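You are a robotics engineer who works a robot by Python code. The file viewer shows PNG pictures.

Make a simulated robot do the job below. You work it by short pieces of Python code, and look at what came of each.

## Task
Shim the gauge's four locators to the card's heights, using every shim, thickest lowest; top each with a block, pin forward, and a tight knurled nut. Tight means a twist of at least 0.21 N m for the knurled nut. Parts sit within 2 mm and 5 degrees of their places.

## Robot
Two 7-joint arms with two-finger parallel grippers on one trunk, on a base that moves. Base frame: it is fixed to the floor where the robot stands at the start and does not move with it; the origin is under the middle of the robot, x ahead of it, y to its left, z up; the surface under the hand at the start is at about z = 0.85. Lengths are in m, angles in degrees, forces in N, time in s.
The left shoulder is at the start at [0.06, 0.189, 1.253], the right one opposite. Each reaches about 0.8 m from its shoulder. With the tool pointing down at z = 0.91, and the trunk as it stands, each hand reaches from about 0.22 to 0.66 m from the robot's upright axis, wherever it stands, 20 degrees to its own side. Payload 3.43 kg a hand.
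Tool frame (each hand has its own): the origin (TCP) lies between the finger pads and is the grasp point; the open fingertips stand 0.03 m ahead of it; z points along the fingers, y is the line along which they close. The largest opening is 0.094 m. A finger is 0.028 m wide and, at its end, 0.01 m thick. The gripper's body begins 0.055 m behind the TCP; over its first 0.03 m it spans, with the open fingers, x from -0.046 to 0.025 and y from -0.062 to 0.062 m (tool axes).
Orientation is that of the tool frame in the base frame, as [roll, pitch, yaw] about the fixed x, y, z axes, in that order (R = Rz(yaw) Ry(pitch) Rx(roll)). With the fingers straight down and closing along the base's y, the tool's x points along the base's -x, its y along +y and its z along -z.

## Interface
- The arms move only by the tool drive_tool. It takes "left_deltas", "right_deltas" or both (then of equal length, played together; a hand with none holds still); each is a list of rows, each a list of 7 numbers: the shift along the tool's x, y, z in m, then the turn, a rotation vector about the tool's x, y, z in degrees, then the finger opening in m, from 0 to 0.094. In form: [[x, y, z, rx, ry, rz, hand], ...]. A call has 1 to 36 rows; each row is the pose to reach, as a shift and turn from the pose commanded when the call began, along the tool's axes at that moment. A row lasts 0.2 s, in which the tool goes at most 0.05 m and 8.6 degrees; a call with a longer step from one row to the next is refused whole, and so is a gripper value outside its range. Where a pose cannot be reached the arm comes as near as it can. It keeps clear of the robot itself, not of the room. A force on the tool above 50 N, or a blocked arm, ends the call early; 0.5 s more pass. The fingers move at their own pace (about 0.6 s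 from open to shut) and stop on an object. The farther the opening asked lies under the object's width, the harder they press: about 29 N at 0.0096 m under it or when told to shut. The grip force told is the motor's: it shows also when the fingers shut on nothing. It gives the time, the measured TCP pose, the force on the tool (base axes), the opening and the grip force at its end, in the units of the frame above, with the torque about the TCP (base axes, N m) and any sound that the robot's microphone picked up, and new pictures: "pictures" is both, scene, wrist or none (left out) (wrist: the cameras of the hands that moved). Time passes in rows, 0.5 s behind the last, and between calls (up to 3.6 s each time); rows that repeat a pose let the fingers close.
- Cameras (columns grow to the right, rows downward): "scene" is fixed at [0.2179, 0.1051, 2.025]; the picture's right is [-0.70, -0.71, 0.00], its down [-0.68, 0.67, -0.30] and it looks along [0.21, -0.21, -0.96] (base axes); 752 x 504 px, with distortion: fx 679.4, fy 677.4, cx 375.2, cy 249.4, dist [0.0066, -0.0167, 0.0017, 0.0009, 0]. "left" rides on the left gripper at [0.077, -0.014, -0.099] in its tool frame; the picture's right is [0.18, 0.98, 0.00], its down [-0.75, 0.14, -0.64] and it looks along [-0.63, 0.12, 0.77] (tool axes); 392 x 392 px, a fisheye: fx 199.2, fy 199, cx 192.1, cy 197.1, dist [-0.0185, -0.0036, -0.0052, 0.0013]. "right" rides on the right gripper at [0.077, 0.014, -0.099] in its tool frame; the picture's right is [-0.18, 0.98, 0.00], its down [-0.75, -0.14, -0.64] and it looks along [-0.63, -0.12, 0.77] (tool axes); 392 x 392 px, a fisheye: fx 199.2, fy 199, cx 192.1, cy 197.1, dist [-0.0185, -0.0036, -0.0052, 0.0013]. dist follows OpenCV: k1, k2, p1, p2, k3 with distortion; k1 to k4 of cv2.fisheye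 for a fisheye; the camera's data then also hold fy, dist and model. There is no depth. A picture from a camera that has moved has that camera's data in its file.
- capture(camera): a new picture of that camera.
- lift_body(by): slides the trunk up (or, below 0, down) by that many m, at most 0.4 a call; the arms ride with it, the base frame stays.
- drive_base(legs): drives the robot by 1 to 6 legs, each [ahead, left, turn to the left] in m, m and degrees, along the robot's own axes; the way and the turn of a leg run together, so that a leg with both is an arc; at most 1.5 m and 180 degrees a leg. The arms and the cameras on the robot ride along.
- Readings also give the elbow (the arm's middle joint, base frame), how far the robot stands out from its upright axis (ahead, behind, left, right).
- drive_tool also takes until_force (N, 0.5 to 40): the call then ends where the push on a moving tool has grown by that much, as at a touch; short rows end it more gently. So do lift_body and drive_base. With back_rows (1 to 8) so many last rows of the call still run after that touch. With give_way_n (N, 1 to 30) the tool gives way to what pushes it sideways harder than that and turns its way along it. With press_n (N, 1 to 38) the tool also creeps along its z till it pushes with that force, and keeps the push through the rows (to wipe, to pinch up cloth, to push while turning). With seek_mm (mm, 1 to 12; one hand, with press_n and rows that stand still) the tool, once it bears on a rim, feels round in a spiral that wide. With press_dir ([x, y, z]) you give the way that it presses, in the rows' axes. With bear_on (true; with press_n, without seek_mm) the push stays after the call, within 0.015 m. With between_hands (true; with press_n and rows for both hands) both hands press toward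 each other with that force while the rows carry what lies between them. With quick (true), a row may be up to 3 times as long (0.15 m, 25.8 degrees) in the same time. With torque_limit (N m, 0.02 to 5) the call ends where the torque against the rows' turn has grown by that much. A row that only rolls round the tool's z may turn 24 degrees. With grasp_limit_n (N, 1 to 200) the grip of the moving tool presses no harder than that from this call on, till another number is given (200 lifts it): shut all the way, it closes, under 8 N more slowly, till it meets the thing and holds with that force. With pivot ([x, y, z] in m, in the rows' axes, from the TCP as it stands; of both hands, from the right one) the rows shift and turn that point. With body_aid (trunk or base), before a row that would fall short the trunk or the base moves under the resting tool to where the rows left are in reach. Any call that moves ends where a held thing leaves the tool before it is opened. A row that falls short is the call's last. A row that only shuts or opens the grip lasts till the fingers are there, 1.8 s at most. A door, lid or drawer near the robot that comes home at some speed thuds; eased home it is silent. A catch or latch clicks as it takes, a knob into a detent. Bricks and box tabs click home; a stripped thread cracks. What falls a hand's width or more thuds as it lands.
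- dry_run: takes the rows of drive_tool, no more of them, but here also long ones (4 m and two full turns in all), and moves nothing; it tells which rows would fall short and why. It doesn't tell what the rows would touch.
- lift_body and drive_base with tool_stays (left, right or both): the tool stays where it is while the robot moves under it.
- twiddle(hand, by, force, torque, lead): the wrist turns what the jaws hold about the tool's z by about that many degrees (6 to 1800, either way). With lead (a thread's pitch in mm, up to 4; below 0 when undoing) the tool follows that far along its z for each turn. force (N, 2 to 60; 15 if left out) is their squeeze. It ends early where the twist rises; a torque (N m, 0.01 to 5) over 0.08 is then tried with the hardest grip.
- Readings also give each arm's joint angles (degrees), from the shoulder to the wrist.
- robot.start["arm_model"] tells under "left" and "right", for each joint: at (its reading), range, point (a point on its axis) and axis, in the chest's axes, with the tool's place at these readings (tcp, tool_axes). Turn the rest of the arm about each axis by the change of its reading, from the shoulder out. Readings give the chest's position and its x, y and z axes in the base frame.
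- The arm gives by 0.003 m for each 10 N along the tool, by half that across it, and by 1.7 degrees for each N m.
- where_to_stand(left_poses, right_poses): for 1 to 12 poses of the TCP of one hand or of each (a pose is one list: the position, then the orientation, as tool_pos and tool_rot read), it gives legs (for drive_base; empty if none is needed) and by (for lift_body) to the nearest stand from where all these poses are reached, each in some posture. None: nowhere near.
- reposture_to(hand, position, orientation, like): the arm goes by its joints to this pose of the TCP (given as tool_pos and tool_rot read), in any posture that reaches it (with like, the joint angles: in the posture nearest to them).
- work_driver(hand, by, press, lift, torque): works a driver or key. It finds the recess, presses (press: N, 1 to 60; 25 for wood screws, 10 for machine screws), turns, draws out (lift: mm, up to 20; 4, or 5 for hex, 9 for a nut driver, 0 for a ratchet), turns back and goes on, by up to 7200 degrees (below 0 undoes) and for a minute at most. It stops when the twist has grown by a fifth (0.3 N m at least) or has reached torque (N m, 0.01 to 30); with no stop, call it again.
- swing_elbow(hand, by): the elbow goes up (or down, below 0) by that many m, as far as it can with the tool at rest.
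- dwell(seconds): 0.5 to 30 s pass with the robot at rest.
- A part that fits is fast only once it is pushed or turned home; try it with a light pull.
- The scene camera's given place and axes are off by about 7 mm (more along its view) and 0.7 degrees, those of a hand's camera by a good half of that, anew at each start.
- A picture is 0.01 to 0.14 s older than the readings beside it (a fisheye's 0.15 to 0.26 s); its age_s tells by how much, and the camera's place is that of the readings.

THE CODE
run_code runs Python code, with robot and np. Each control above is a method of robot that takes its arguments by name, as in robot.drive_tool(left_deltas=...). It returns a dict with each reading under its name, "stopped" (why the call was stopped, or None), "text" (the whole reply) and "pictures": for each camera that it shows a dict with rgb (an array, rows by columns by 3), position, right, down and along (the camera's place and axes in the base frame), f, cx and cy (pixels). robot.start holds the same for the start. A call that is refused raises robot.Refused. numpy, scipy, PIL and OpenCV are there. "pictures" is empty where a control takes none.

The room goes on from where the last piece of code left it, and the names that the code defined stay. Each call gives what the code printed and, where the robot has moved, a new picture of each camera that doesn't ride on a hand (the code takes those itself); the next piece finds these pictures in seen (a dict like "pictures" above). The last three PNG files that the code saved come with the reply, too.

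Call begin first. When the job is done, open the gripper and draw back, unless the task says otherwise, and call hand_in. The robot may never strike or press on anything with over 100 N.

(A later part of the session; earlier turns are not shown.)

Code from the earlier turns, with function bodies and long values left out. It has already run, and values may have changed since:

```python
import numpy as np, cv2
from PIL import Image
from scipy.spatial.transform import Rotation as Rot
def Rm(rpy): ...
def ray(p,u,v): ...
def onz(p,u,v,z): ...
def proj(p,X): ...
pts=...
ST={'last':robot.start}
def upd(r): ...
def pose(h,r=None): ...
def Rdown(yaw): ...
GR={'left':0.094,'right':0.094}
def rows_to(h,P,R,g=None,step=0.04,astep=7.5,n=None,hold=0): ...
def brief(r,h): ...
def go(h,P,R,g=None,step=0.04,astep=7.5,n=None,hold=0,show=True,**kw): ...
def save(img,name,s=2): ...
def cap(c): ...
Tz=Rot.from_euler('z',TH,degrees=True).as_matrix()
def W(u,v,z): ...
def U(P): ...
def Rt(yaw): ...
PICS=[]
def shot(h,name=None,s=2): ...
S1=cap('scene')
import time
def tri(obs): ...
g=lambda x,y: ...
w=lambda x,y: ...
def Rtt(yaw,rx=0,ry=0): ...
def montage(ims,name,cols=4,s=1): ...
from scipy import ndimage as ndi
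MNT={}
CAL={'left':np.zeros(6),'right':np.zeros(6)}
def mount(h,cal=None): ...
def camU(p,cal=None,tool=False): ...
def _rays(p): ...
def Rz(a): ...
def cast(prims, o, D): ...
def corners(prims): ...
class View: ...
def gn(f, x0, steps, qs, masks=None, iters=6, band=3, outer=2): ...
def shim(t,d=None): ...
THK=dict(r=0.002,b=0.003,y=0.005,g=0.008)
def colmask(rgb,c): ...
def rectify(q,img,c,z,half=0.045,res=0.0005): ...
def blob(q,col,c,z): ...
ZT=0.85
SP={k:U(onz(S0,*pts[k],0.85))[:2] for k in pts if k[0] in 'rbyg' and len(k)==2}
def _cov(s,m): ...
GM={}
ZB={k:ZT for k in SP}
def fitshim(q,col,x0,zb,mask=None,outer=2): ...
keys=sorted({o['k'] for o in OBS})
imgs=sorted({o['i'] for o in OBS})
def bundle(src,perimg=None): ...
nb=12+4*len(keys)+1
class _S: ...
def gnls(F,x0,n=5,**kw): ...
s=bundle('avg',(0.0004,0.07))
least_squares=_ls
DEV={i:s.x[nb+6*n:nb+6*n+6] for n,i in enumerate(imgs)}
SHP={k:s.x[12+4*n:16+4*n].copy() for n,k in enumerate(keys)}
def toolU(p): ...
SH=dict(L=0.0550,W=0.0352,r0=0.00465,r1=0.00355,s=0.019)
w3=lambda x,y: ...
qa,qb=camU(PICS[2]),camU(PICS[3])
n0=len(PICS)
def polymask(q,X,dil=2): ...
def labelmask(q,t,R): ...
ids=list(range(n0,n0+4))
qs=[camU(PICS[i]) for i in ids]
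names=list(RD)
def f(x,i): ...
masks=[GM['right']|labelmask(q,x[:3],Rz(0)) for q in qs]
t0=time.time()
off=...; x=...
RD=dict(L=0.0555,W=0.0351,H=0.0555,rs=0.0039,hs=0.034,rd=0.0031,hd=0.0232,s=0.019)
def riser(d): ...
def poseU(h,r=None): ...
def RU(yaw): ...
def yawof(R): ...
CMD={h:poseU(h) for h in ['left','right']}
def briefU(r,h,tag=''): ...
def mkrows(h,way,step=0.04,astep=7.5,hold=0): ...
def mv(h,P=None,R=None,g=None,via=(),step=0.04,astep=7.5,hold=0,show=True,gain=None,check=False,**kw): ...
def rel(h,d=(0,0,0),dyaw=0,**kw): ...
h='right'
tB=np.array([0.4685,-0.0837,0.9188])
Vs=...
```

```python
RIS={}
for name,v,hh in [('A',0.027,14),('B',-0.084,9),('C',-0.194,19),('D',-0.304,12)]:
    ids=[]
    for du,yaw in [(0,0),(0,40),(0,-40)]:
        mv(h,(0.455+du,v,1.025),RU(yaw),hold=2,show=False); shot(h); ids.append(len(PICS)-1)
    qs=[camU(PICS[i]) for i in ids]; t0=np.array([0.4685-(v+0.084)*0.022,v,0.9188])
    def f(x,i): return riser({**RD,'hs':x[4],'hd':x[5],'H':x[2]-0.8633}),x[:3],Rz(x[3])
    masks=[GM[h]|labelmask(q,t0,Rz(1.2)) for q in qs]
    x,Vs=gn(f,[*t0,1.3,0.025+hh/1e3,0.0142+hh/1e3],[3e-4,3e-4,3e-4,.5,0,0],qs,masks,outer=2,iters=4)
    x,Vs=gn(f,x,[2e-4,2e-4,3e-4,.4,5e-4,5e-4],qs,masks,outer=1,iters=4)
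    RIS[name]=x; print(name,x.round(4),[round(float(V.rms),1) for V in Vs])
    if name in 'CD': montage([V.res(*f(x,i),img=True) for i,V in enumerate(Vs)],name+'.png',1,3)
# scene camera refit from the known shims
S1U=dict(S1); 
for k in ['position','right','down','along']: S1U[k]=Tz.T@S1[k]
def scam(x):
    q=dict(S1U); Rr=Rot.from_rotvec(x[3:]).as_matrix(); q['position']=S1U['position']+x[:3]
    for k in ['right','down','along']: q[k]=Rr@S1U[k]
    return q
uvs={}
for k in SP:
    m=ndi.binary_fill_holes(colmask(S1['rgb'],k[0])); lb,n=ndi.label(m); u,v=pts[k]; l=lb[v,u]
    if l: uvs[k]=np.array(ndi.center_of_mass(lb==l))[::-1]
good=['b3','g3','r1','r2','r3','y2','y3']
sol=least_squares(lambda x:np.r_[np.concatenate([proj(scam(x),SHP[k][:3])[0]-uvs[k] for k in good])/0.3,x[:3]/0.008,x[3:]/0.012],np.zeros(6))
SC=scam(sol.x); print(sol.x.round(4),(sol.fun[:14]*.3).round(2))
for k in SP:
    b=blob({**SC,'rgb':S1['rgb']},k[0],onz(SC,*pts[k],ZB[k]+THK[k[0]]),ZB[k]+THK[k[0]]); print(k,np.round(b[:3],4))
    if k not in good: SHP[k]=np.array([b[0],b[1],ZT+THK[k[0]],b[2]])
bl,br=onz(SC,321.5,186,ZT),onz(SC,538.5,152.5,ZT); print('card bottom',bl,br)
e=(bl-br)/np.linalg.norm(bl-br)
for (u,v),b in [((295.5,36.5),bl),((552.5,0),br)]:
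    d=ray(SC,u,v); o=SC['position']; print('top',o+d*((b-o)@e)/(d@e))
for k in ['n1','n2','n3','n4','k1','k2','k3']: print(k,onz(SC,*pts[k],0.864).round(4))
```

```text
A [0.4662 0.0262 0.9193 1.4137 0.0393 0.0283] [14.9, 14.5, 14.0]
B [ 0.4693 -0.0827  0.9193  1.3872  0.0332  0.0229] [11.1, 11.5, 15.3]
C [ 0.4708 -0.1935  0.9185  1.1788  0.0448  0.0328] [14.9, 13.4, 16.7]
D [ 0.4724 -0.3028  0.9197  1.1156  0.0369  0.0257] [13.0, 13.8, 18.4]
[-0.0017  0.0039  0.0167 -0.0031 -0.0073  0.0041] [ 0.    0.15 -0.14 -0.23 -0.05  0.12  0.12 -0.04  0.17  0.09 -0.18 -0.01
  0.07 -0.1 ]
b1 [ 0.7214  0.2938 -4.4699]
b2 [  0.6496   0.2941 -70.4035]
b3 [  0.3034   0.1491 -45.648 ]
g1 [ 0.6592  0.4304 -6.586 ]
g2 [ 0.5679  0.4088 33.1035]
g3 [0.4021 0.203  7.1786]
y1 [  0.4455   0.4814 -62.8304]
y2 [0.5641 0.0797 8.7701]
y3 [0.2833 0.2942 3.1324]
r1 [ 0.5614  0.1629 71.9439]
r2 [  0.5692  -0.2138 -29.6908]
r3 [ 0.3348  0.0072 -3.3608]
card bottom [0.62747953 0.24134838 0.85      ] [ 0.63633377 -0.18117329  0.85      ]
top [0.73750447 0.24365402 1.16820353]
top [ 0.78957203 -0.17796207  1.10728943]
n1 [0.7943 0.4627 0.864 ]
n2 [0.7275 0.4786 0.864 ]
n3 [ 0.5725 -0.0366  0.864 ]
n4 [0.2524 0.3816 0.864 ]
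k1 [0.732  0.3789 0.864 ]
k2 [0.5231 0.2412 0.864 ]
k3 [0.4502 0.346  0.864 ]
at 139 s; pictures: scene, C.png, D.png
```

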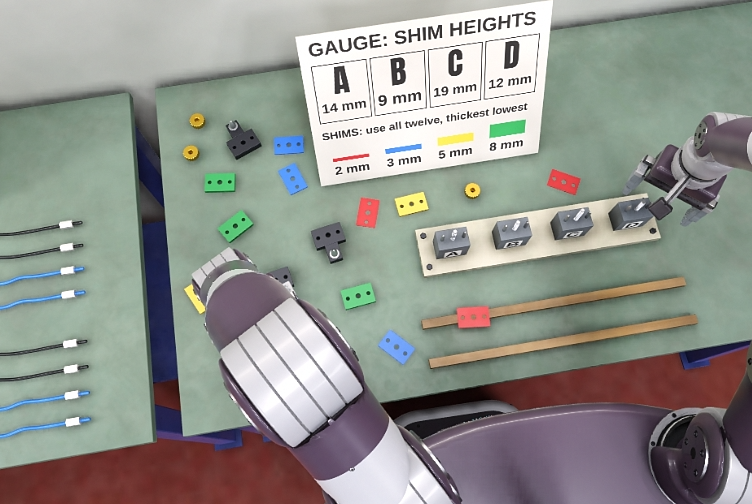

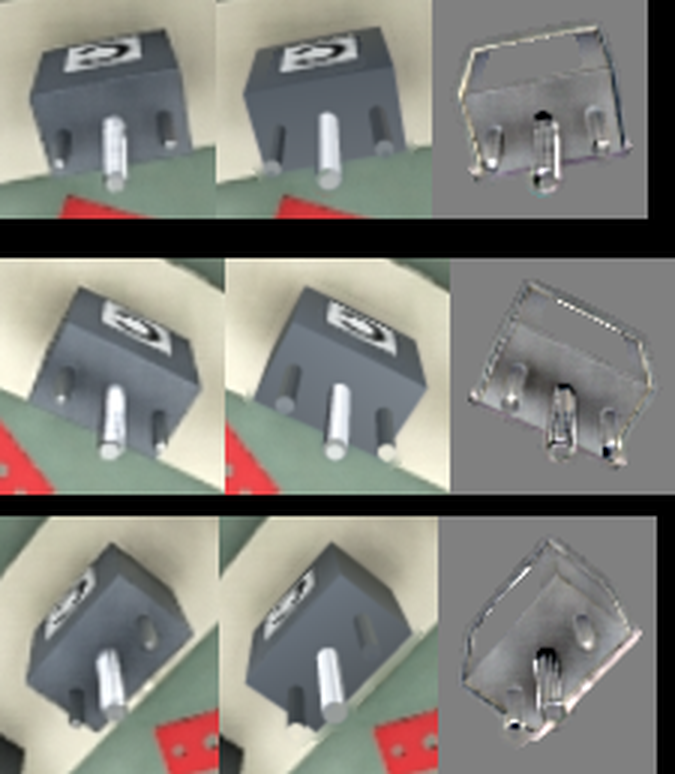

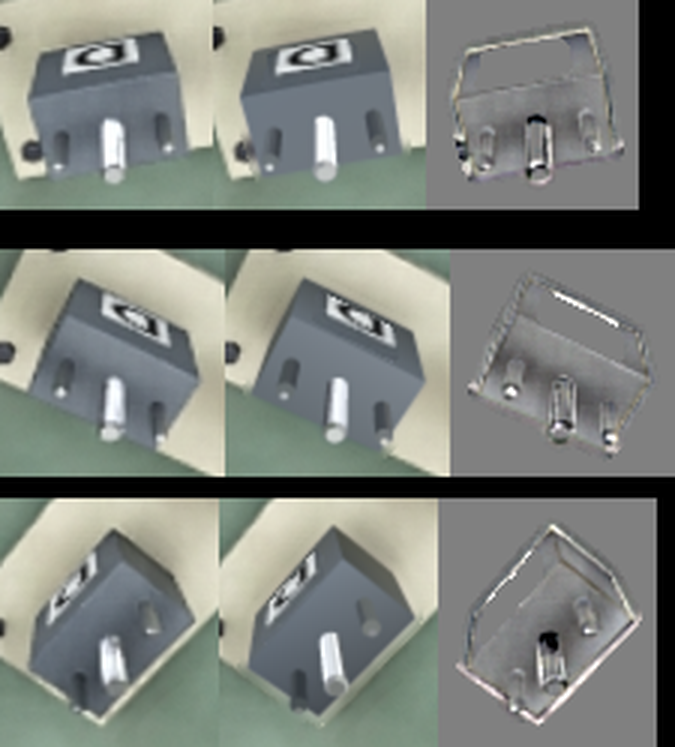

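```python
RISP={n:np.array([0.4665+0.0022*i,0.0266-0.10995*i,0.9190]) for i,n in enumerate('ABCD')}; GYAW=1.2
HT=dict(A=0.014,B=0.009,C=0.019,D=0.012)
def rmodel(n): return riser({**RD,'hs':HT[n]+0.025,'hd':HT[n]+0.014})
BODY={}
for hh in ['left','right']:
    m=GM[hh].copy(); mo=ndi.binary_opening(m,np.ones((1,75))); yy,xx=np.mgrid[:392,:392]
    BODY[hh]=(m&(yy>205)&mo)|(np.hypot(xx-192,yy-197)>196)|(yy>255)
def fmask(p,w,dil=2):
    q=camU(p,tool=True); m=np.zeros((392,392),np.uint8)
    for s in (1,-1):
        for (za,zb,ta,tb) in [(0.030,0.0,0.010,0.013),(0.004,-0.045,0.019,0.024)]:
            X=[[x,s*(w/2+d),z] for x in (-.014,.014) for z,th in ((za,ta),(zb,tb)) for d in (0,th)]
            cv2.fillConvexPoly(m,cv2.convexHull(np.round(proj(q,np.array(X))).astype(np.int32)),1)
    m=m>0
    return (ndi.binary_dilation(m,iterations=dil) if dil else m)|BODY[p['h']]
def outline(img,m,s,box):
    x0,y0,x1,y1=box; I=np.array(Image.fromarray(img[y0:y1,x0:x1]).resize(((x1-x0)*s,(y1-y0)*s),Image.LANCZOS))
    M=np.kron(m[y0:y1,x0:x1],np.ones((s,s),bool)); I[M&~ndi.binary_erosion(M)]=(255,0,255); return I
def shot(h,name=None,s=2):
    p=cap(h); p['tp'],p['tR']=pose(h); p['h']=h; p['w']=ST['last'][h+'_gripper_width']; PICS.append(p)
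    if name: save(p['rgb'],name,s)
    return p
mv('left',(0.15,0.52,1.12),RU(55))
h='right'; c=SHP['g3']
mv(h,(0.42,0.0,1.06),RU(0),show=False)
mv(h,(c[0],c[1],0.93),RU(c[3]),via=[((c[0],c[1],1.04),RU(c[3]))],g=0.070,hold=2,check=True)
p=shot(h); save(outline(p['rgb'],fmask(p,p['w'],0),5,(80,80,320,270)),'a.png',1)
```

```text
l t=141.4 P=[ 149.4  517.7 1120.1] yaw=55.1 tilt=[ 0.2 -0.1] F=[-0.9  0.2  0.4] T=[-0.   -0.01  0.  ] w=0.0939 gf=0.0 stop=None
r t=146.7 P=[401.8 204.5 929.1] yaw=7.3 tilt=[-0.1  0.1] F=[ 1.  -0.4 -0.1] T=[-0.03  0.   -0.02] w=0.0701 gf=0.1 stop=None
at 147 s; pictures: scene, a.png
```

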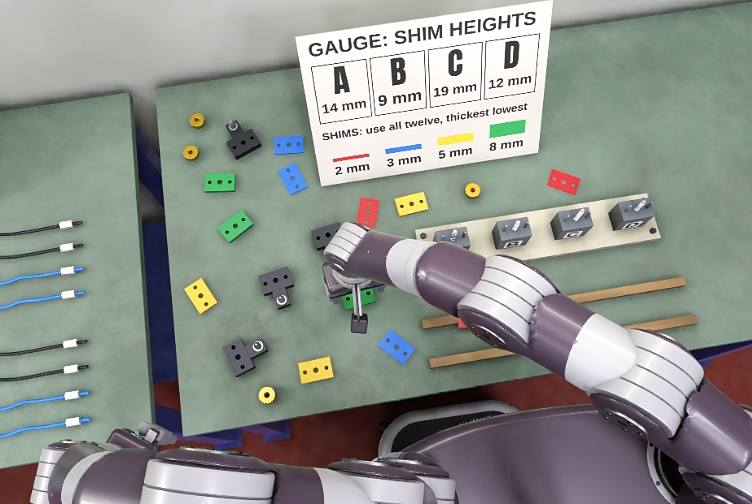

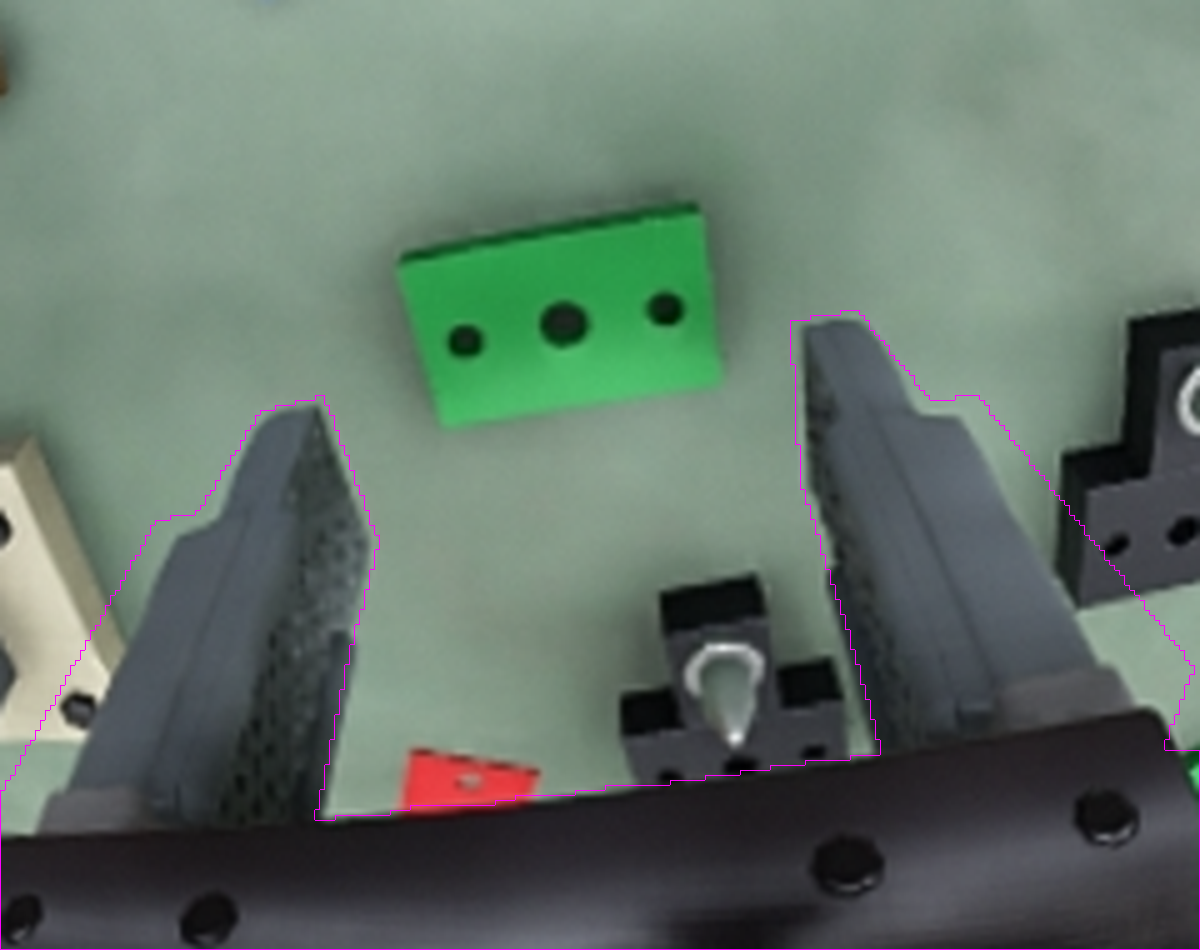

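```python
def wrap(a,p=180): return (a+p/2)%p-p/2
def locate(h,k,useblob=True):
    p=shot(h); q=camU(p); c=SHP[k]; zb=c[2]-THK[k[0]] if k=='r3' else ZT
    x0=[c[0],c[1],c[3]]
    if useblob:
        b=blob(q,k[0],c,zb+THK[k[0]]); assert b is not None and 1600<b[3]<2400, b
        x0=[b[0],b[1],c[3]+wrap(b[2]-c[3])]
    x,V,f=fitshim(q,k[0],x0,zb,fmask(p,p['w']))
    t,R=toolU(p); d=np.array([x[0],x[1],zb])-t
    # point where the tool's axis meets the table
    d=d-R[:,2]*d[2]/R[2,2]
    dy=wrap(x[2]-yawof(R))
    SHP[k]=np.array([x[0],x[1],c[2],x[2]])
    print(f' locate {k}: off={(d[:2]*1e3).round(2)} dyaw={dy:.2f} scale={x[3]:.3f} rms={V.rms:.1f}')
    return d,dy,V.res(*f(x,0),img=True)
k='g3'
d,dy,im1=locate(h,k)
mv(h,[CMD[h][0][0]+d[0],CMD[h][0][1]+d[1],0.888],Rz(dy)@CMD[h][1],step=0.02,hold=1)
d,dy,im2=locate(h,k,False)
r=rel(h,(d[0],d[1],-0.014),dy,step=0.001,until_force=2.5)
print(r['text'])
r=upd(robot.dwell(seconds=0.5)); briefU(r,h)
d,dy,im3=locate(h,k,False)
montage([im1,im2,im3],'m.png',1,3)
```

```text
locate g3: off=[ 0.21 -0.8 ] dyaw=-0.06 scale=1.000 rms=6.9
r t=147.8 P=[403.5 202.8 889.4] yaw=7.3 tilt=[-0.2  0.1] F=[0.1 0.1 0.1] T=[ 0.01 -0.   -0.01] w=0.0701 gf=0.1 stop=None
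 locate g3: off=[ 0.74 -0.15] dyaw=-0.07 scale=1.004 rms=9.3
r t=150.7 P=[404.6 203.4 879.7] yaw=7.3 tilt=[-0.1  0.1] F=[ 0.3 -0.3  0.6] T=[-0.01  0.    0.01] w=0.0701 gf=0.1 stop=stopped in row 12 (right hand): the force on the tool changed by as much as was asked; the commanded pose now lies on the row's line, as far along as the tool got
time_s: 150.7
left_tool_pos: [0.4246, 0.3322, 1.119]
left_tool_rot: [-179.7, -0.1, -160.7]
left_ft_force: [-0.8, 0.2, -0.2]
left_torque: [0.01, -0.03, -0.01]
left_gripper_width: 0.0939
left_grasp_force: 0.1
left_joint angles: [75.3, 14.1, 18.3, 112.2, 0.5, 35.3, -20.5]
left_elbow: [0.2788, 0.2142, 1.5271]
right_tool_pos: [0.4471, -0.0717, 0.8797]
right_tool_rot: [179.9, -0.1, 151.5]
right_ft_force: [0.1, -0.4, 0.6]
right_torque: [-0.01, 0.01, 0.01]
right_gripper_width: 0.0701
right_grasp_force: 0.1
right_joint angles: [-48.7, 75.3, 14.1, 48.5, 0.2, 42.0, 41.2]
right_elbow: [0.2416, -0.1204, 1.2624]
right joints allow a turn about the tool's z of: [130.0, -210.0]
trunk travel left (down, up): [-0.829, 0.161]
robot x, y, heading: [-0.0023, 0.0024, -36.1]
stands out: [0.458, 0.25, 0.568, 0.279]
chest position: [0.0025, 0.0023, 1.2566]
chest axes: [[0.8096, -0.5869, -0.0009], [0.5869, 0.8096, -0.0022], [0.002, 0.0013, 1.0]]
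stopped in row 12 (right hand): the force on the tool changed by as much as was asked; the commanded pose now lies on the row's line, as far along as the tool got
r t=151.2 P=[404.7 203.4 879.7] yaw=7.3 tilt=[-0.1  0.1] F=[ 0.   0.  -0.6] T=[ 0.01  0.02 -0.01] w=0.0701 gf=0.1 stop=None
 locate g3: off=[-1.13  0.14] dyaw=-0.04 scale=1.000 rms=8.8
at 151 s; pictures: scene, m.png
```

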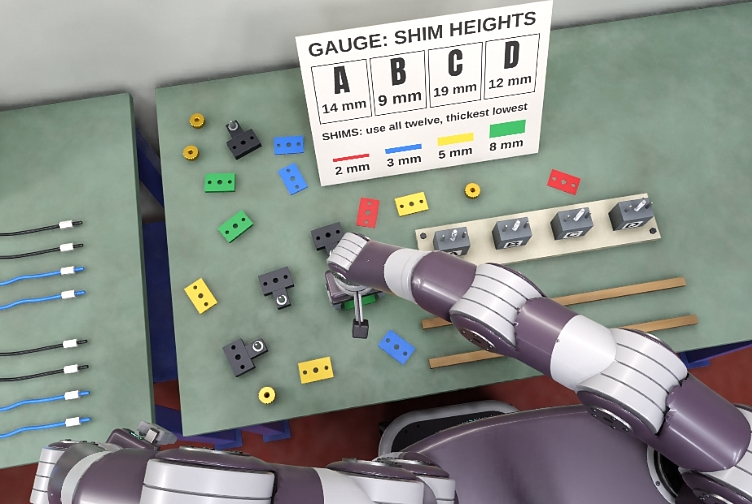

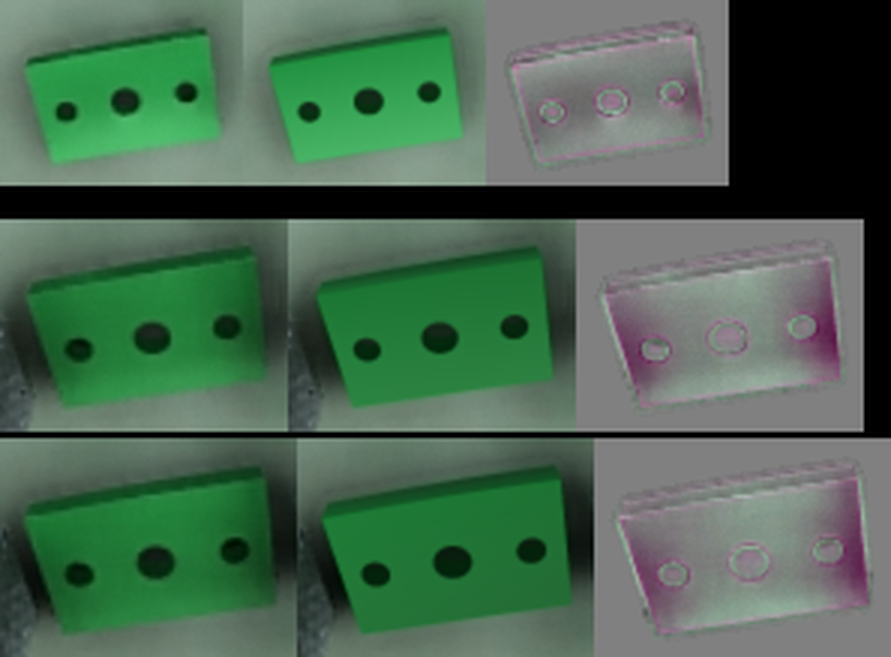

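```python
def _res(s,prims,t,R,rew=False,img=False):
    L=s.lab(prims,t,R); cs=[s.cov(L==l)[s.use] for l in s.labs]; b=1-np.sum(cs,0)
    for l in s.big:
        c=cs[s.labs.index(l)]; cs+= [c*s.xx,c*s.yy]
        if (c>0.5).sum()>700: cs+=[c*s.xx**2,c*s.yy**2,c*s.xx*s.yy,c*s.xx**3,c*s.xx**4]
    A=np.stack(cs+[b*(s.ao[s.use]-0.1)],1).astype(float); Y=s.I[s.use]-b[:,None]*s.bg[s.use]
    for it in range(3 if rew else 1):
        Aw=A*s.w[:,None]; c=np.linalg.solve(Aw.T@Aw+1e-3*np.eye(A.shape[1]),Aw.T@(Y*s.w[:,None])); e=Y-A@c
        if rew: s.w=(1/np.sqrt(1+(np.linalg.norm(e,axis=1)/25)**2)).astype(np.float32)
    s.rms=np.sqrt((e**2).mean())
    if img:
        M=s.I.copy(); M[s.use]-=e; E=np.full_like(M,128); E[s.use]+=2*e
        return np.clip(np.hstack([s.I,M,E]),0,255).astype(np.uint8)
    return (e*s.w[:,None]).ravel()
View.res=_res
FLIP=np.diag([-1.,1,-1])   # object axes in the tool frame when the tool points down with the same yaw
def inhand(h,prims,x0=None,free=(1,1,1,1,1,1),p=None,show=True):
    p=p or shot(h); q=camU(p,tool=True)
    def f(x,i): return prims,x[:3],FLIP@Rot.from_rotvec(x[3:6],degrees=True).as_matrix()
    x0=np.array([0,0,0.030,0,0,0]) if x0 is None else x0
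    m=[fmask(p,max(p['w'],0.0555),1)]
    x,Vs=gn(f,x0,np.array([2e-4,2e-4,0,0,0,.4])*free,[q],m,outer=1)
    x,Vs=gn(f,x,np.array([2e-4,2e-4,4e-4,1,1,.4])*free,[q],m,outer=2)
    if show: print(' inhand',(x[:3]*1e3).round(2),x[3:].round(2),'rms %.1f'%Vs[0].rms)
    return x,Vs[0].res(*f(x,0),img=True),p
r=mv(h,g=0.044,hold=3)
r=rel(h,(0,0,0.03),step=0.01,hold=1)
xh,im,p=inhand(h,shim(0.008))
xh2,im2,p=inhand(h,shim(0.008),free=(1,1,0,0,0,1),p=p)
montage([im,im2],'m.png',1,4); save(p['rgb'][80:270,80:320],'a.png',4)
```

```text
r t=152.4 P=[404.4 203.4 879.8] yaw=7.3 tilt=[-0.2 -0. ] F=[ 0.4 -0.9 -0.5] T=[-0.02 -0.01  0.03] w=0.0552 gf=29.1 stop=None
r t=153.4 P=[402.6 202.8 909.5] yaw=7.3 tilt=[-0.1  0.1] F=[ 0.3  0.2 -1.2] T=[-0.01  0.01 -0.02] w=0.0552 gf=29.4 stop=None
 inhand [ 0.79  0.23 29.79] [-1.13 -1.56 -0.75] rms 4.4
 inhand [ 0.68  0.26 30.  ] [0.   0.   0.02] rms 4.5
at 153 s; pictures: scene, m.png, a.png
```

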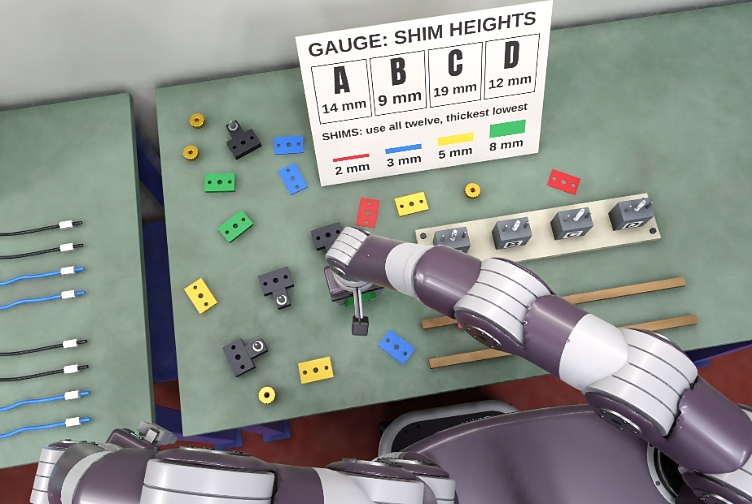

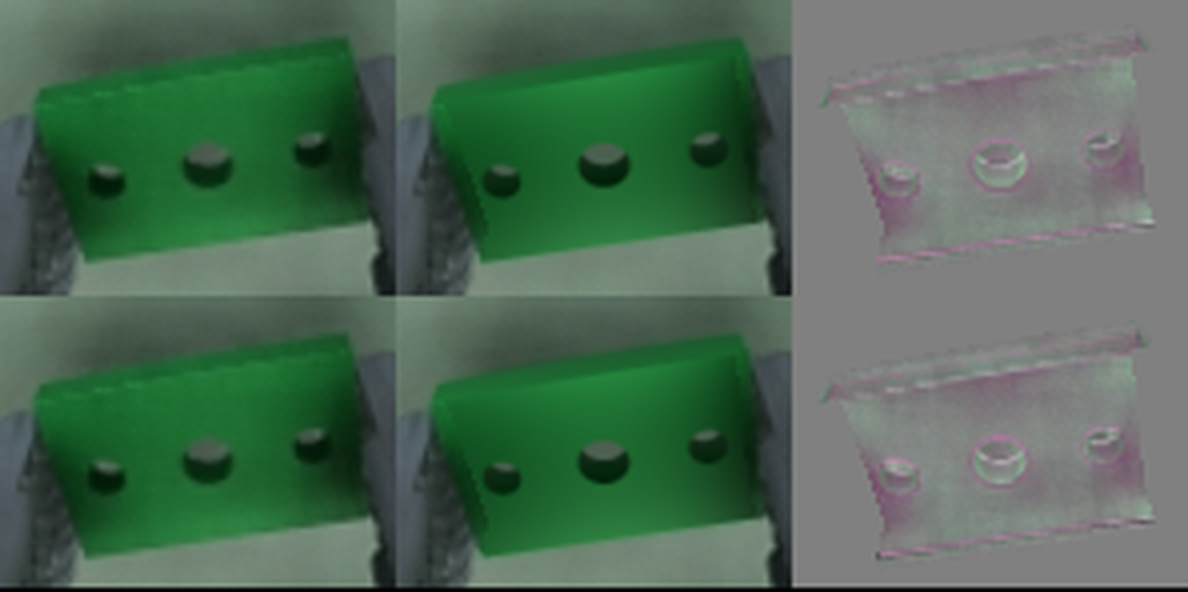

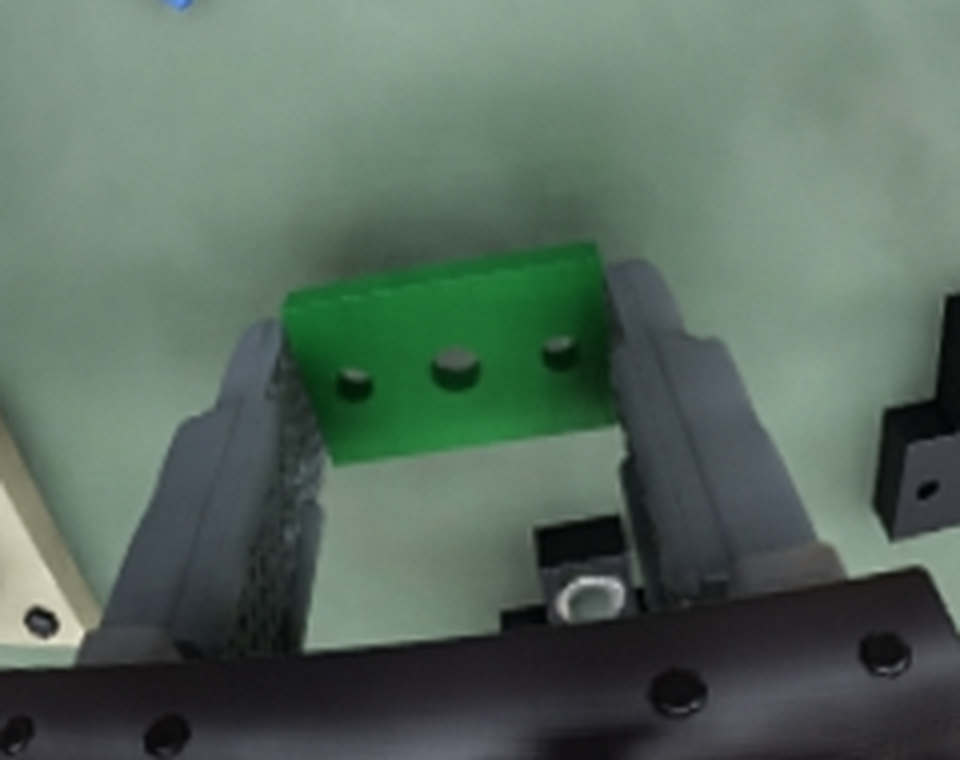

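```python
def heldmask(p,prims,xh,dil=2):
    q=camU(p,tool=True); m=np.zeros((392,392),np.uint8); R=FLIP@Rot.from_rotvec(xh[3:6],degrees=True).as_matrix()
    for P in prims:
        cv2.fillConvexPoly(m,cv2.convexHull(np.round(proj(q,corners([P])@R.T+xh[:3])).astype(np.int32)),1)
    return ndi.binary_dilation(m>0,iterations=dil)
STACK={n:[] for n in 'ABCD'}
def stackh(n): return sum(STACK[n])
def gmodel(n):
    P=rmodel(n); z=0
    for t in STACK[n]:
        P=P+[('box',(-SH['W']/2,-SH['L']/2,z),(SH['W']/2,SH['L']/2,z+t),[])]; z+=t
    return P
def aim(h,n,prims,xh,model=None,show=True):
    p=shot(h); q=camU(p); t0=RISP[n]; M=model or gmodel(n)
    m=fmask(p,p['w'])|heldmask(p,prims,xh)|labelmask(q,t0,Rz(GYAW))
    f=lambda y,j:(M,y[:3],Rz(y[3]))
    y,Vs=gn(f,[*t0,GYAW],[2e-4,2e-4,0,0],[q],[m],outer=2)
    t,R=toolU(p); s=t+R@xh[:3]; d=y[:3]-s
    dy=wrap(GYAW-yawof(R)-xh[5])
    if show: print(f' aim {n}: d={(d*1e3).round(2)} riser dev={((y[:2]-t0[:2])*1e3).round(2)} dyaw={dy:.2f} tilt={np.degrees(R[:2,2]).round(2)} rms={Vs[0].rms:.1f}')
    return d,dy,Vs[0].res(*f(y,0),img=True),p
xh=xh2; n='C'; pr=shim(0.008)
def over(h,n,xh,gap,yaw=GYAW):
    R=RU(yaw-xh[5]); return RISP[n]+[0,0,HT[n]+0.025+gap]-R@xh[:3],R
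P,R=over(h,n,xh,0.005)
mv(h,P+[0,0,0.03],R,via=[([*CMD[h][0][:2],1.03],CMD[h][1])],check=True)
mv(h,P,R,step=0.015,hold=1)
d,dy,im,p=aim(h,n,pr,xh)
save(im,'m.png',4); save(p['rgb'][60:230,110:290],'a.png',5)
```

```text
r t=156.9 P=[ 468.9 -194.5 1029.5] yaw=1.3 tilt=[-0.4 -0.1] F=[ 0.   0.3 -1.1] T=[ 0.03 -0.02 -0.01] w=0.0552 gf=29.1 stop=None
r t=158.1 P=[ 471.4 -193.2  997.4] yaw=1.4 tilt=[ 0.1 -0.1] F=[ 0.5  0.4 -1.6] T=[ 0.01 -0.01 -0.01] w=0.0552 gf=29.5 stop=None
 aim C: d=[  0.27  -0.1  -48.94] riser dev=[ 0.61 -0.1 ] dyaw=-0.22 tilt=[ 0.11 -0.12] rms=11.9
at 158 s; pictures: scene, m.png, a.png
```

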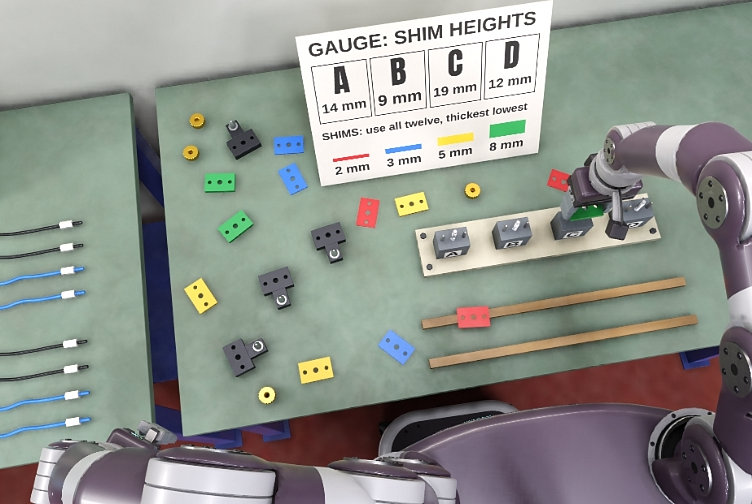

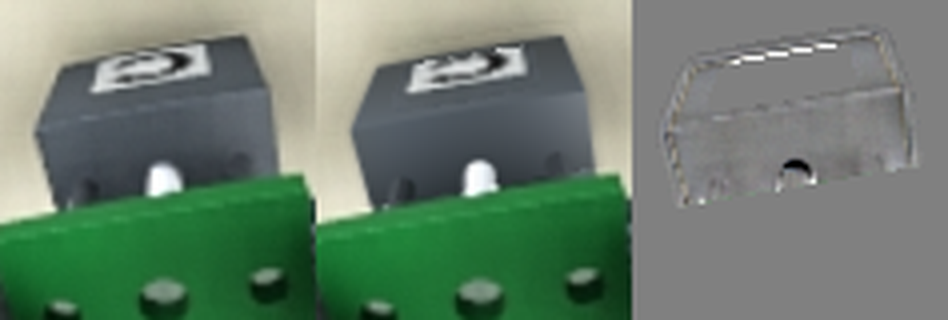

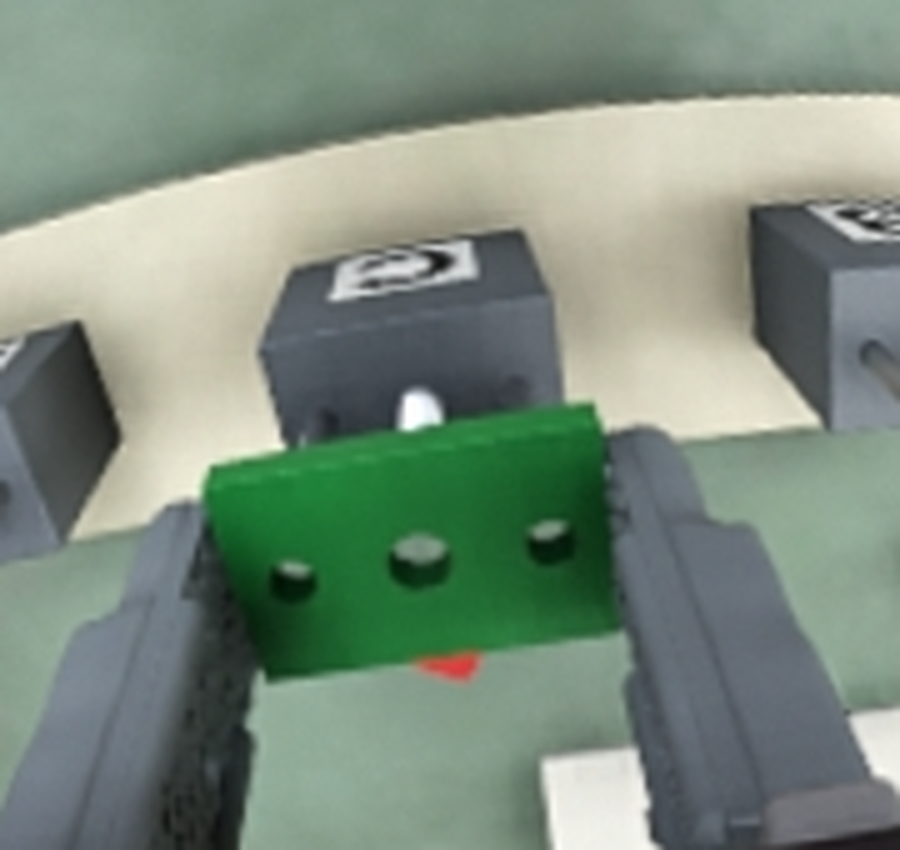

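```python
r=rel(h,(d[0],d[1],-0.012),dy,step=0.002,until_force=4,hold=1)
d,dy,im1,p=aim(h,n,pr,xh)
if not r['stopped']:
    r=rel(h,(0,0,-0.014),step=0.002,until_force=4,hold=2)
    d,dy,im2,p2=aim(h,n,pr,xh)
    montage([p['rgb'][60:230,110:290],p2['rgb'][60:230,110:290]],'a.png',2,4)
else: save(p['rgb'][60:230,110:290],'a.png',5)
```

```text
r t=159.8 P=[ 472.  -194.1  987.4] yaw=0.9 tilt=[-0.1 -0.2] F=[ 0.3 -0.1 -1.3] T=[-0.02 -0.01 -0.02] w=0.0552 gf=28.9 stop=None
 aim C: d=[ -0.07   0.28 -38.19] riser dev=[-0.34 -0.48] dyaw=0.29 tilt=[-0.11 -0.21] rms=10.6
r t=161.8 P=[ 471.5 -193.8  972.3] yaw=0.9 tilt=[-0.1 -0.2] F=[ 0.4 -0.7 -0.4] T=[-0.01  0.   -0.01] w=0.0552 gf=29.1 stop=None
 aim C: d=[ -0.8    0.35 -23.06] riser dev=[0. 0.] dyaw=0.30 tilt=[-0.06 -0.2 ] rms=9.5
at 162 s; pictures: scene, a.png
```

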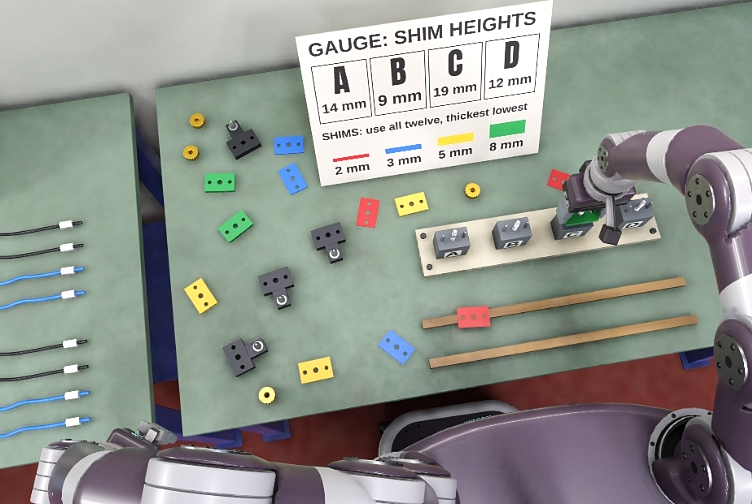

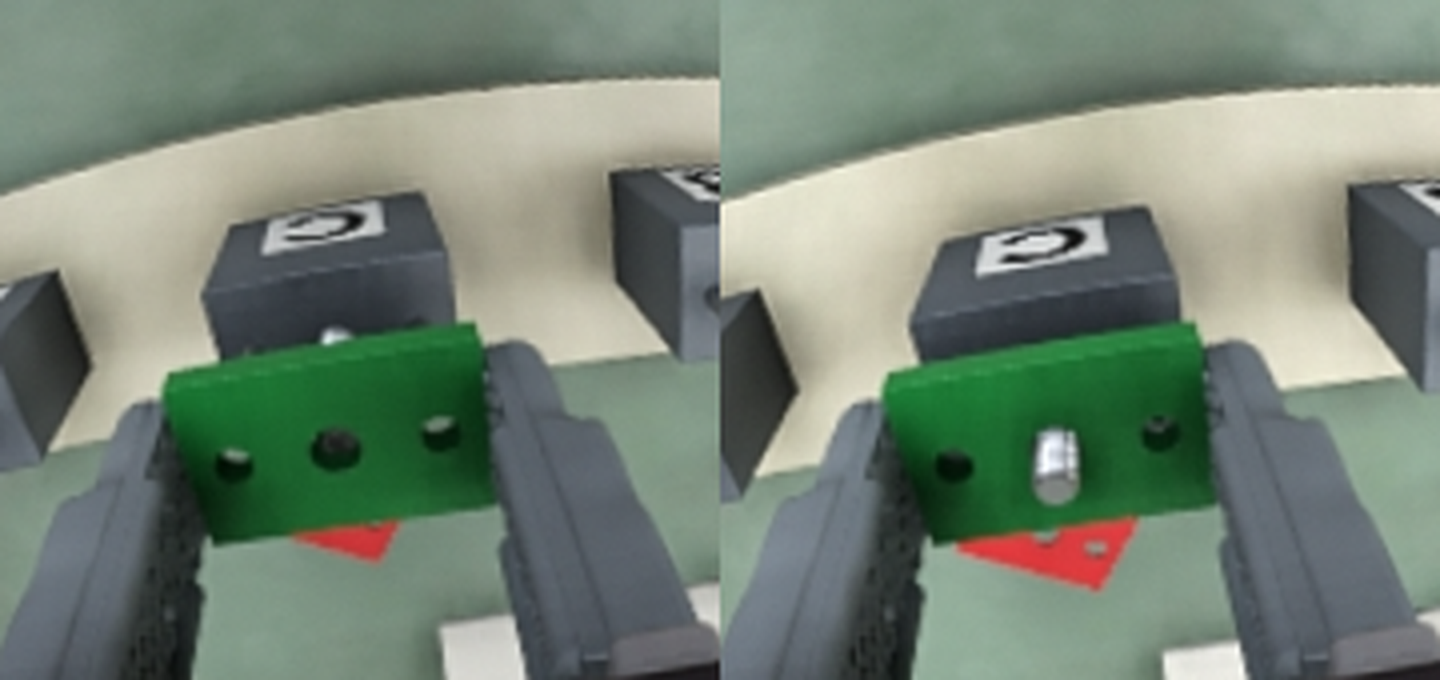

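```python
r=rel(h,(0,0,-0.027),step=0.002,until_force=4,hold=1)
z=poseU(h)[0][2]-xh[2]-RISP[n][2]; print('bottom over riser',z)
if abs(z)<0.0015:
    mv(h,g=0.068,hold=1); rel(h,(0,0,0.06),step=0.02,hold=1); STACK[n].append(0.008)
p=shot(h); save(p['rgb'][60:230,110:290],'a.png',5)
```

```text
r t=165.1 P=[ 471.2 -193.   950.4] yaw=0.9 tilt=[-0.1 -0.2] F=[ 0.  -0.2 -0.6] T=[-0.02  0.01  0.01] w=0.0552 gf=28.7 stop=stopped in row 14 (right hand): the force on the tool changed by as much as was asked; the commanded pose now lies on the row's line, as far along as the tool got
bottom over riser 0.0013999999999999568
r t=165.9 P=[ 471.2 -192.9  950.7] yaw=0.9 tilt=[-0.2 -0.2] F=[ 0.1  0.2 -0.1] T=[-0.05  0.    0.01] w=0.0684 gf=0.0 stop=None
r t=167.1 P=[ 472.7 -194.2 1010.4] yaw=0.9 tilt=[-0.1 -0.2] F=[-0.4 -0.   0.2] T=[-0.02 -0.01  0.05] w=0.0684 gf=0.1 stop=None
at 167 s; pictures: scene, a.png
```

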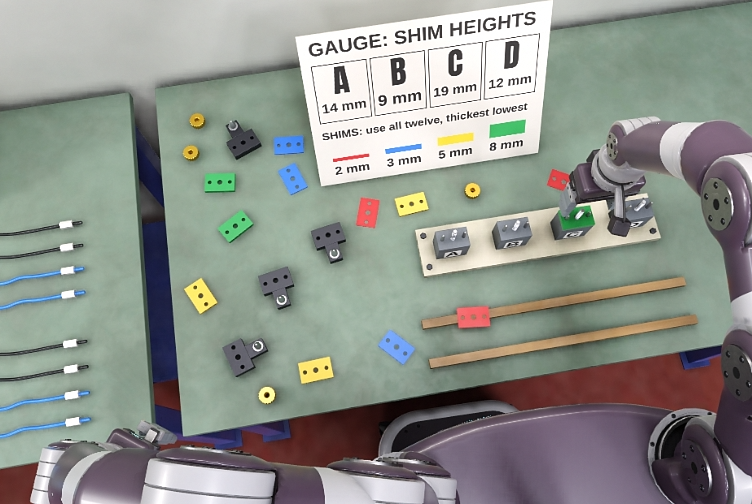

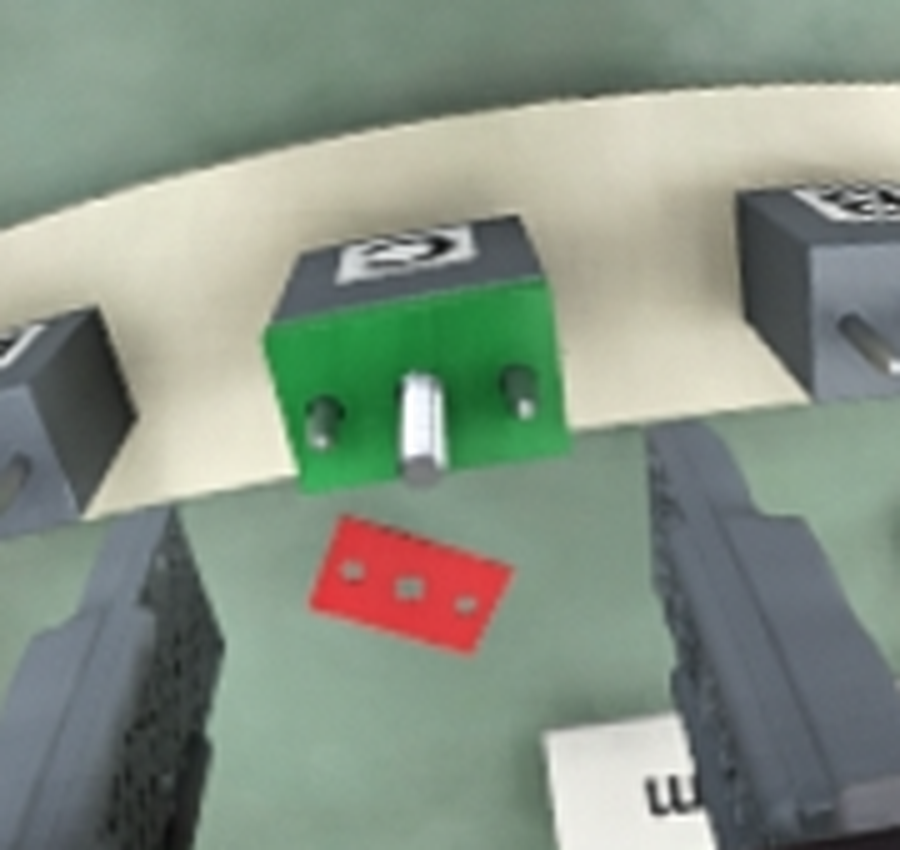

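```python
for n_ in RISP: RISP[n_][2]=0.9197
RD['H']=0.0560
ZSAFE=1.03
def travel(h,P,R,g=None,z=None,**kw):
    z=z or ZSAFE; p0,R0=CMD[h]; via=[]
    if p0[2]<z-0.005: via.append(([p0[0],p0[1],z],R0))
    y0,y1=yawof(R0),yawof(R)
    zt=max(z,P[2])
    if abs(y1-y0)>150: via.append(([(p0[0]+P[0])/2,(p0[1]+P[1])/2,zt],RU((y0+y1)/2)))
    if P[2]<z: via.append(([P[0],P[1],z],R))
    return mv(h,P,R,g,via=via,check=True,step=0.045,astep=8.2,**kw)
def pick(h,k,yaw=None,g0=0.070):
    c=SHP[k]; yaw=c[3] if yaw is None else yaw
    travel(h,(c[0],c[1],0.94),RU(yaw),g=g0,hold=2)
    d,dy,im1=locate(h,k); assert np.linalg.norm(d[:2])<0.012 and abs(dy)<8
    zt=poseU(h)[0][2]
    r=rel(h,(d[0],d[1],0.888-zt),dy,step=0.02,hold=1,show=False); assert not r['stopped']
    d,dy,im2=locate(h,k,False); assert np.linalg.norm(d[:2])<0.004
    r=rel(h,(d[0],d[1],-0.014),dy,step=0.001,until_force=2.5)
    z=poseU(h)[0][2]; assert r['stopped'] and abs(z-0.880)<0.0025,z
    r=mv(h,g=0.044,hold=3); assert 0.051<r[h+'_gripper_width']<0.057
    r=rel(h,(0,0,0.03),step=0.01,hold=1); assert 0.051<r[h+'_gripper_width']<0.057
    pr=shim(THK[k[0]])
    x6,im3,p=inhand(h,pr); xh,im4,p=inhand(h,pr,free=(1,1,0,0,0,1),p=p)
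    montage([im2,im4],'pick.png',1,3)
    return xh,x6
def place(h,n,pr,xh,th,model=None):
    P,R=over(h,n,xh,0.005)
    travel(h,P+[0,0,0.02],R,show=False)
    mv(h,P,R,step=0.01,hold=1,show=False)
    for it in range(4):
        d,dy,im,p=aim(h,n,pr,xh,model)
        assert np.linalg.norm(d[:2])<0.006
        if np.linalg.norm(d[:2])<0.0007: break
        rel(h,(d[0],d[1],0),dy,hold=1,show=False)
    save(im,'aim.png',3)
    return descend(h,n,xh,th,d,dy)
def descend(h,n,xh,th,d=(0,0),dy=0):
    bot=lambda: poseU(h)[0][2]-xh[2]-RISP[n][2]-stackh(n)
    r=rel(h,(d[0]*.7,d[1]*.7,-0.011),dy*.7,step=0.002,until_force=4,hold=1)
    if not r['stopped']:
        r=rel(h,(0,0,-bot()-0.004),step=0.002,until_force=4,hold=1)
    z=bot(); print(' bottom over seat %.1f mm'%(z*1e3))
    ok=bool(abs(z)<0.0019 and r['stopped'])
    if ok:
        mv(h,g=0.068,hold=1,show=False); rel(h,(0,0,0.065),step=0.02,hold=1,show=False); STACK[n].append(th)
    p=shot(h); save(p['rgb'][50:230,110:290],'placed.png',4)
    print(' placed' if ok else ' NOT SEATED',STACK)
    return ok
h='right'
xh,x6=pick(h,'y3')
place(h,'D',shim(0.005),xh,0.005)
```

```text
r t=170.6 P=[283.4 294.5 940.3] yaw=3.5 tilt=[-0.1 -0.2] F=[ 0.1 -0.4 -0.4] T=[-0.02 -0.    0.01] w=0.0704 gf=0.0 stop=None
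 locate y3: off=[ 0.03 -0.59] dyaw=0.37 scale=1.020 rms=8.6
 locate y3: off=[-2.84  0.72] dyaw=-0.16 scale=0.985 rms=6.6
r t=174.0 P=[282.7 295.  880.4] yaw=3.9 tilt=[ 0.  -0.2] F=[0.2 0.4 0.2] T=[-0.01 -0.01 -0.03] w=0.0704 gf=0.0 stop=stopped in row 9 (right hand): the force on the tool changed by as much as was asked; the commanded pose now lies on the row's line, as far along as the tool got
r t=175.2 P=[283.5 293.6 880.4] yaw=3.9 tilt=[-0.1 -0.2] F=[-1.  -0.3  0.5] T=[ 0.05  0.02 -0.01] w=0.0552 gf=28.9 stop=None
r t=176.1 P=[283.1 292.3 911.5] yaw=3.9 tilt=[ 0.  -0.2] F=[ 0.3  0.2 -1. ] T=[-0.04  0.04  0.02] w=0.0552 gf=29.4 stop=None
 inhand [-0.53  0.31 29.91] [-1.34 -0.1  -1.44] rms 6.8
 inhand [-0.58  0.37 30.  ] [ 0.    0.   -0.53] rms 6.8
 aim D: d=[ -1.98   1.28 -42.25] riser dev=[ 0.29 -0.11] dyaw=-0.18 tilt=[-0.09  0.02] rms=12.5
 aim D: d=[ -0.11   0.71 -42.76] riser dev=[-0.25  0.69] dyaw=-0.15 tilt=[-0.01 -0.04] rms=13.6
 aim D: d=[  0.97  -0.08 -42.36] riser dev=[0.77 1.17] dyaw=0.19 tilt=[-0.08 -0.04] rms=8.0
 aim D: d=[  1.22  -0.49 -43.12] riser dev=[ 1.36 -0.82] dyaw=0.24 tilt=[-0.05 -0.08] rms=7.4
r t=184.9 P=[ 474.4 -305.3  985.2] yaw=2.0 tilt=[-0.1 -0.1] F=[ 0.1 -0.1  0.2] T=[0.02 0.   0.01] w=0.0552 gf=28.8 stop=stopped in row 6 (right hand): the force on the tool changed by as much as was asked; the commanded pose now lies on the row's line, as far along as the tool got
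 bottom over seat 35.5 mm
 NOT SEATED {'A': [], 'B': [], 'C': [0.008], 'D': []}
at 185 s; pictures: scene, pick.png, aim.png, placed.png
```

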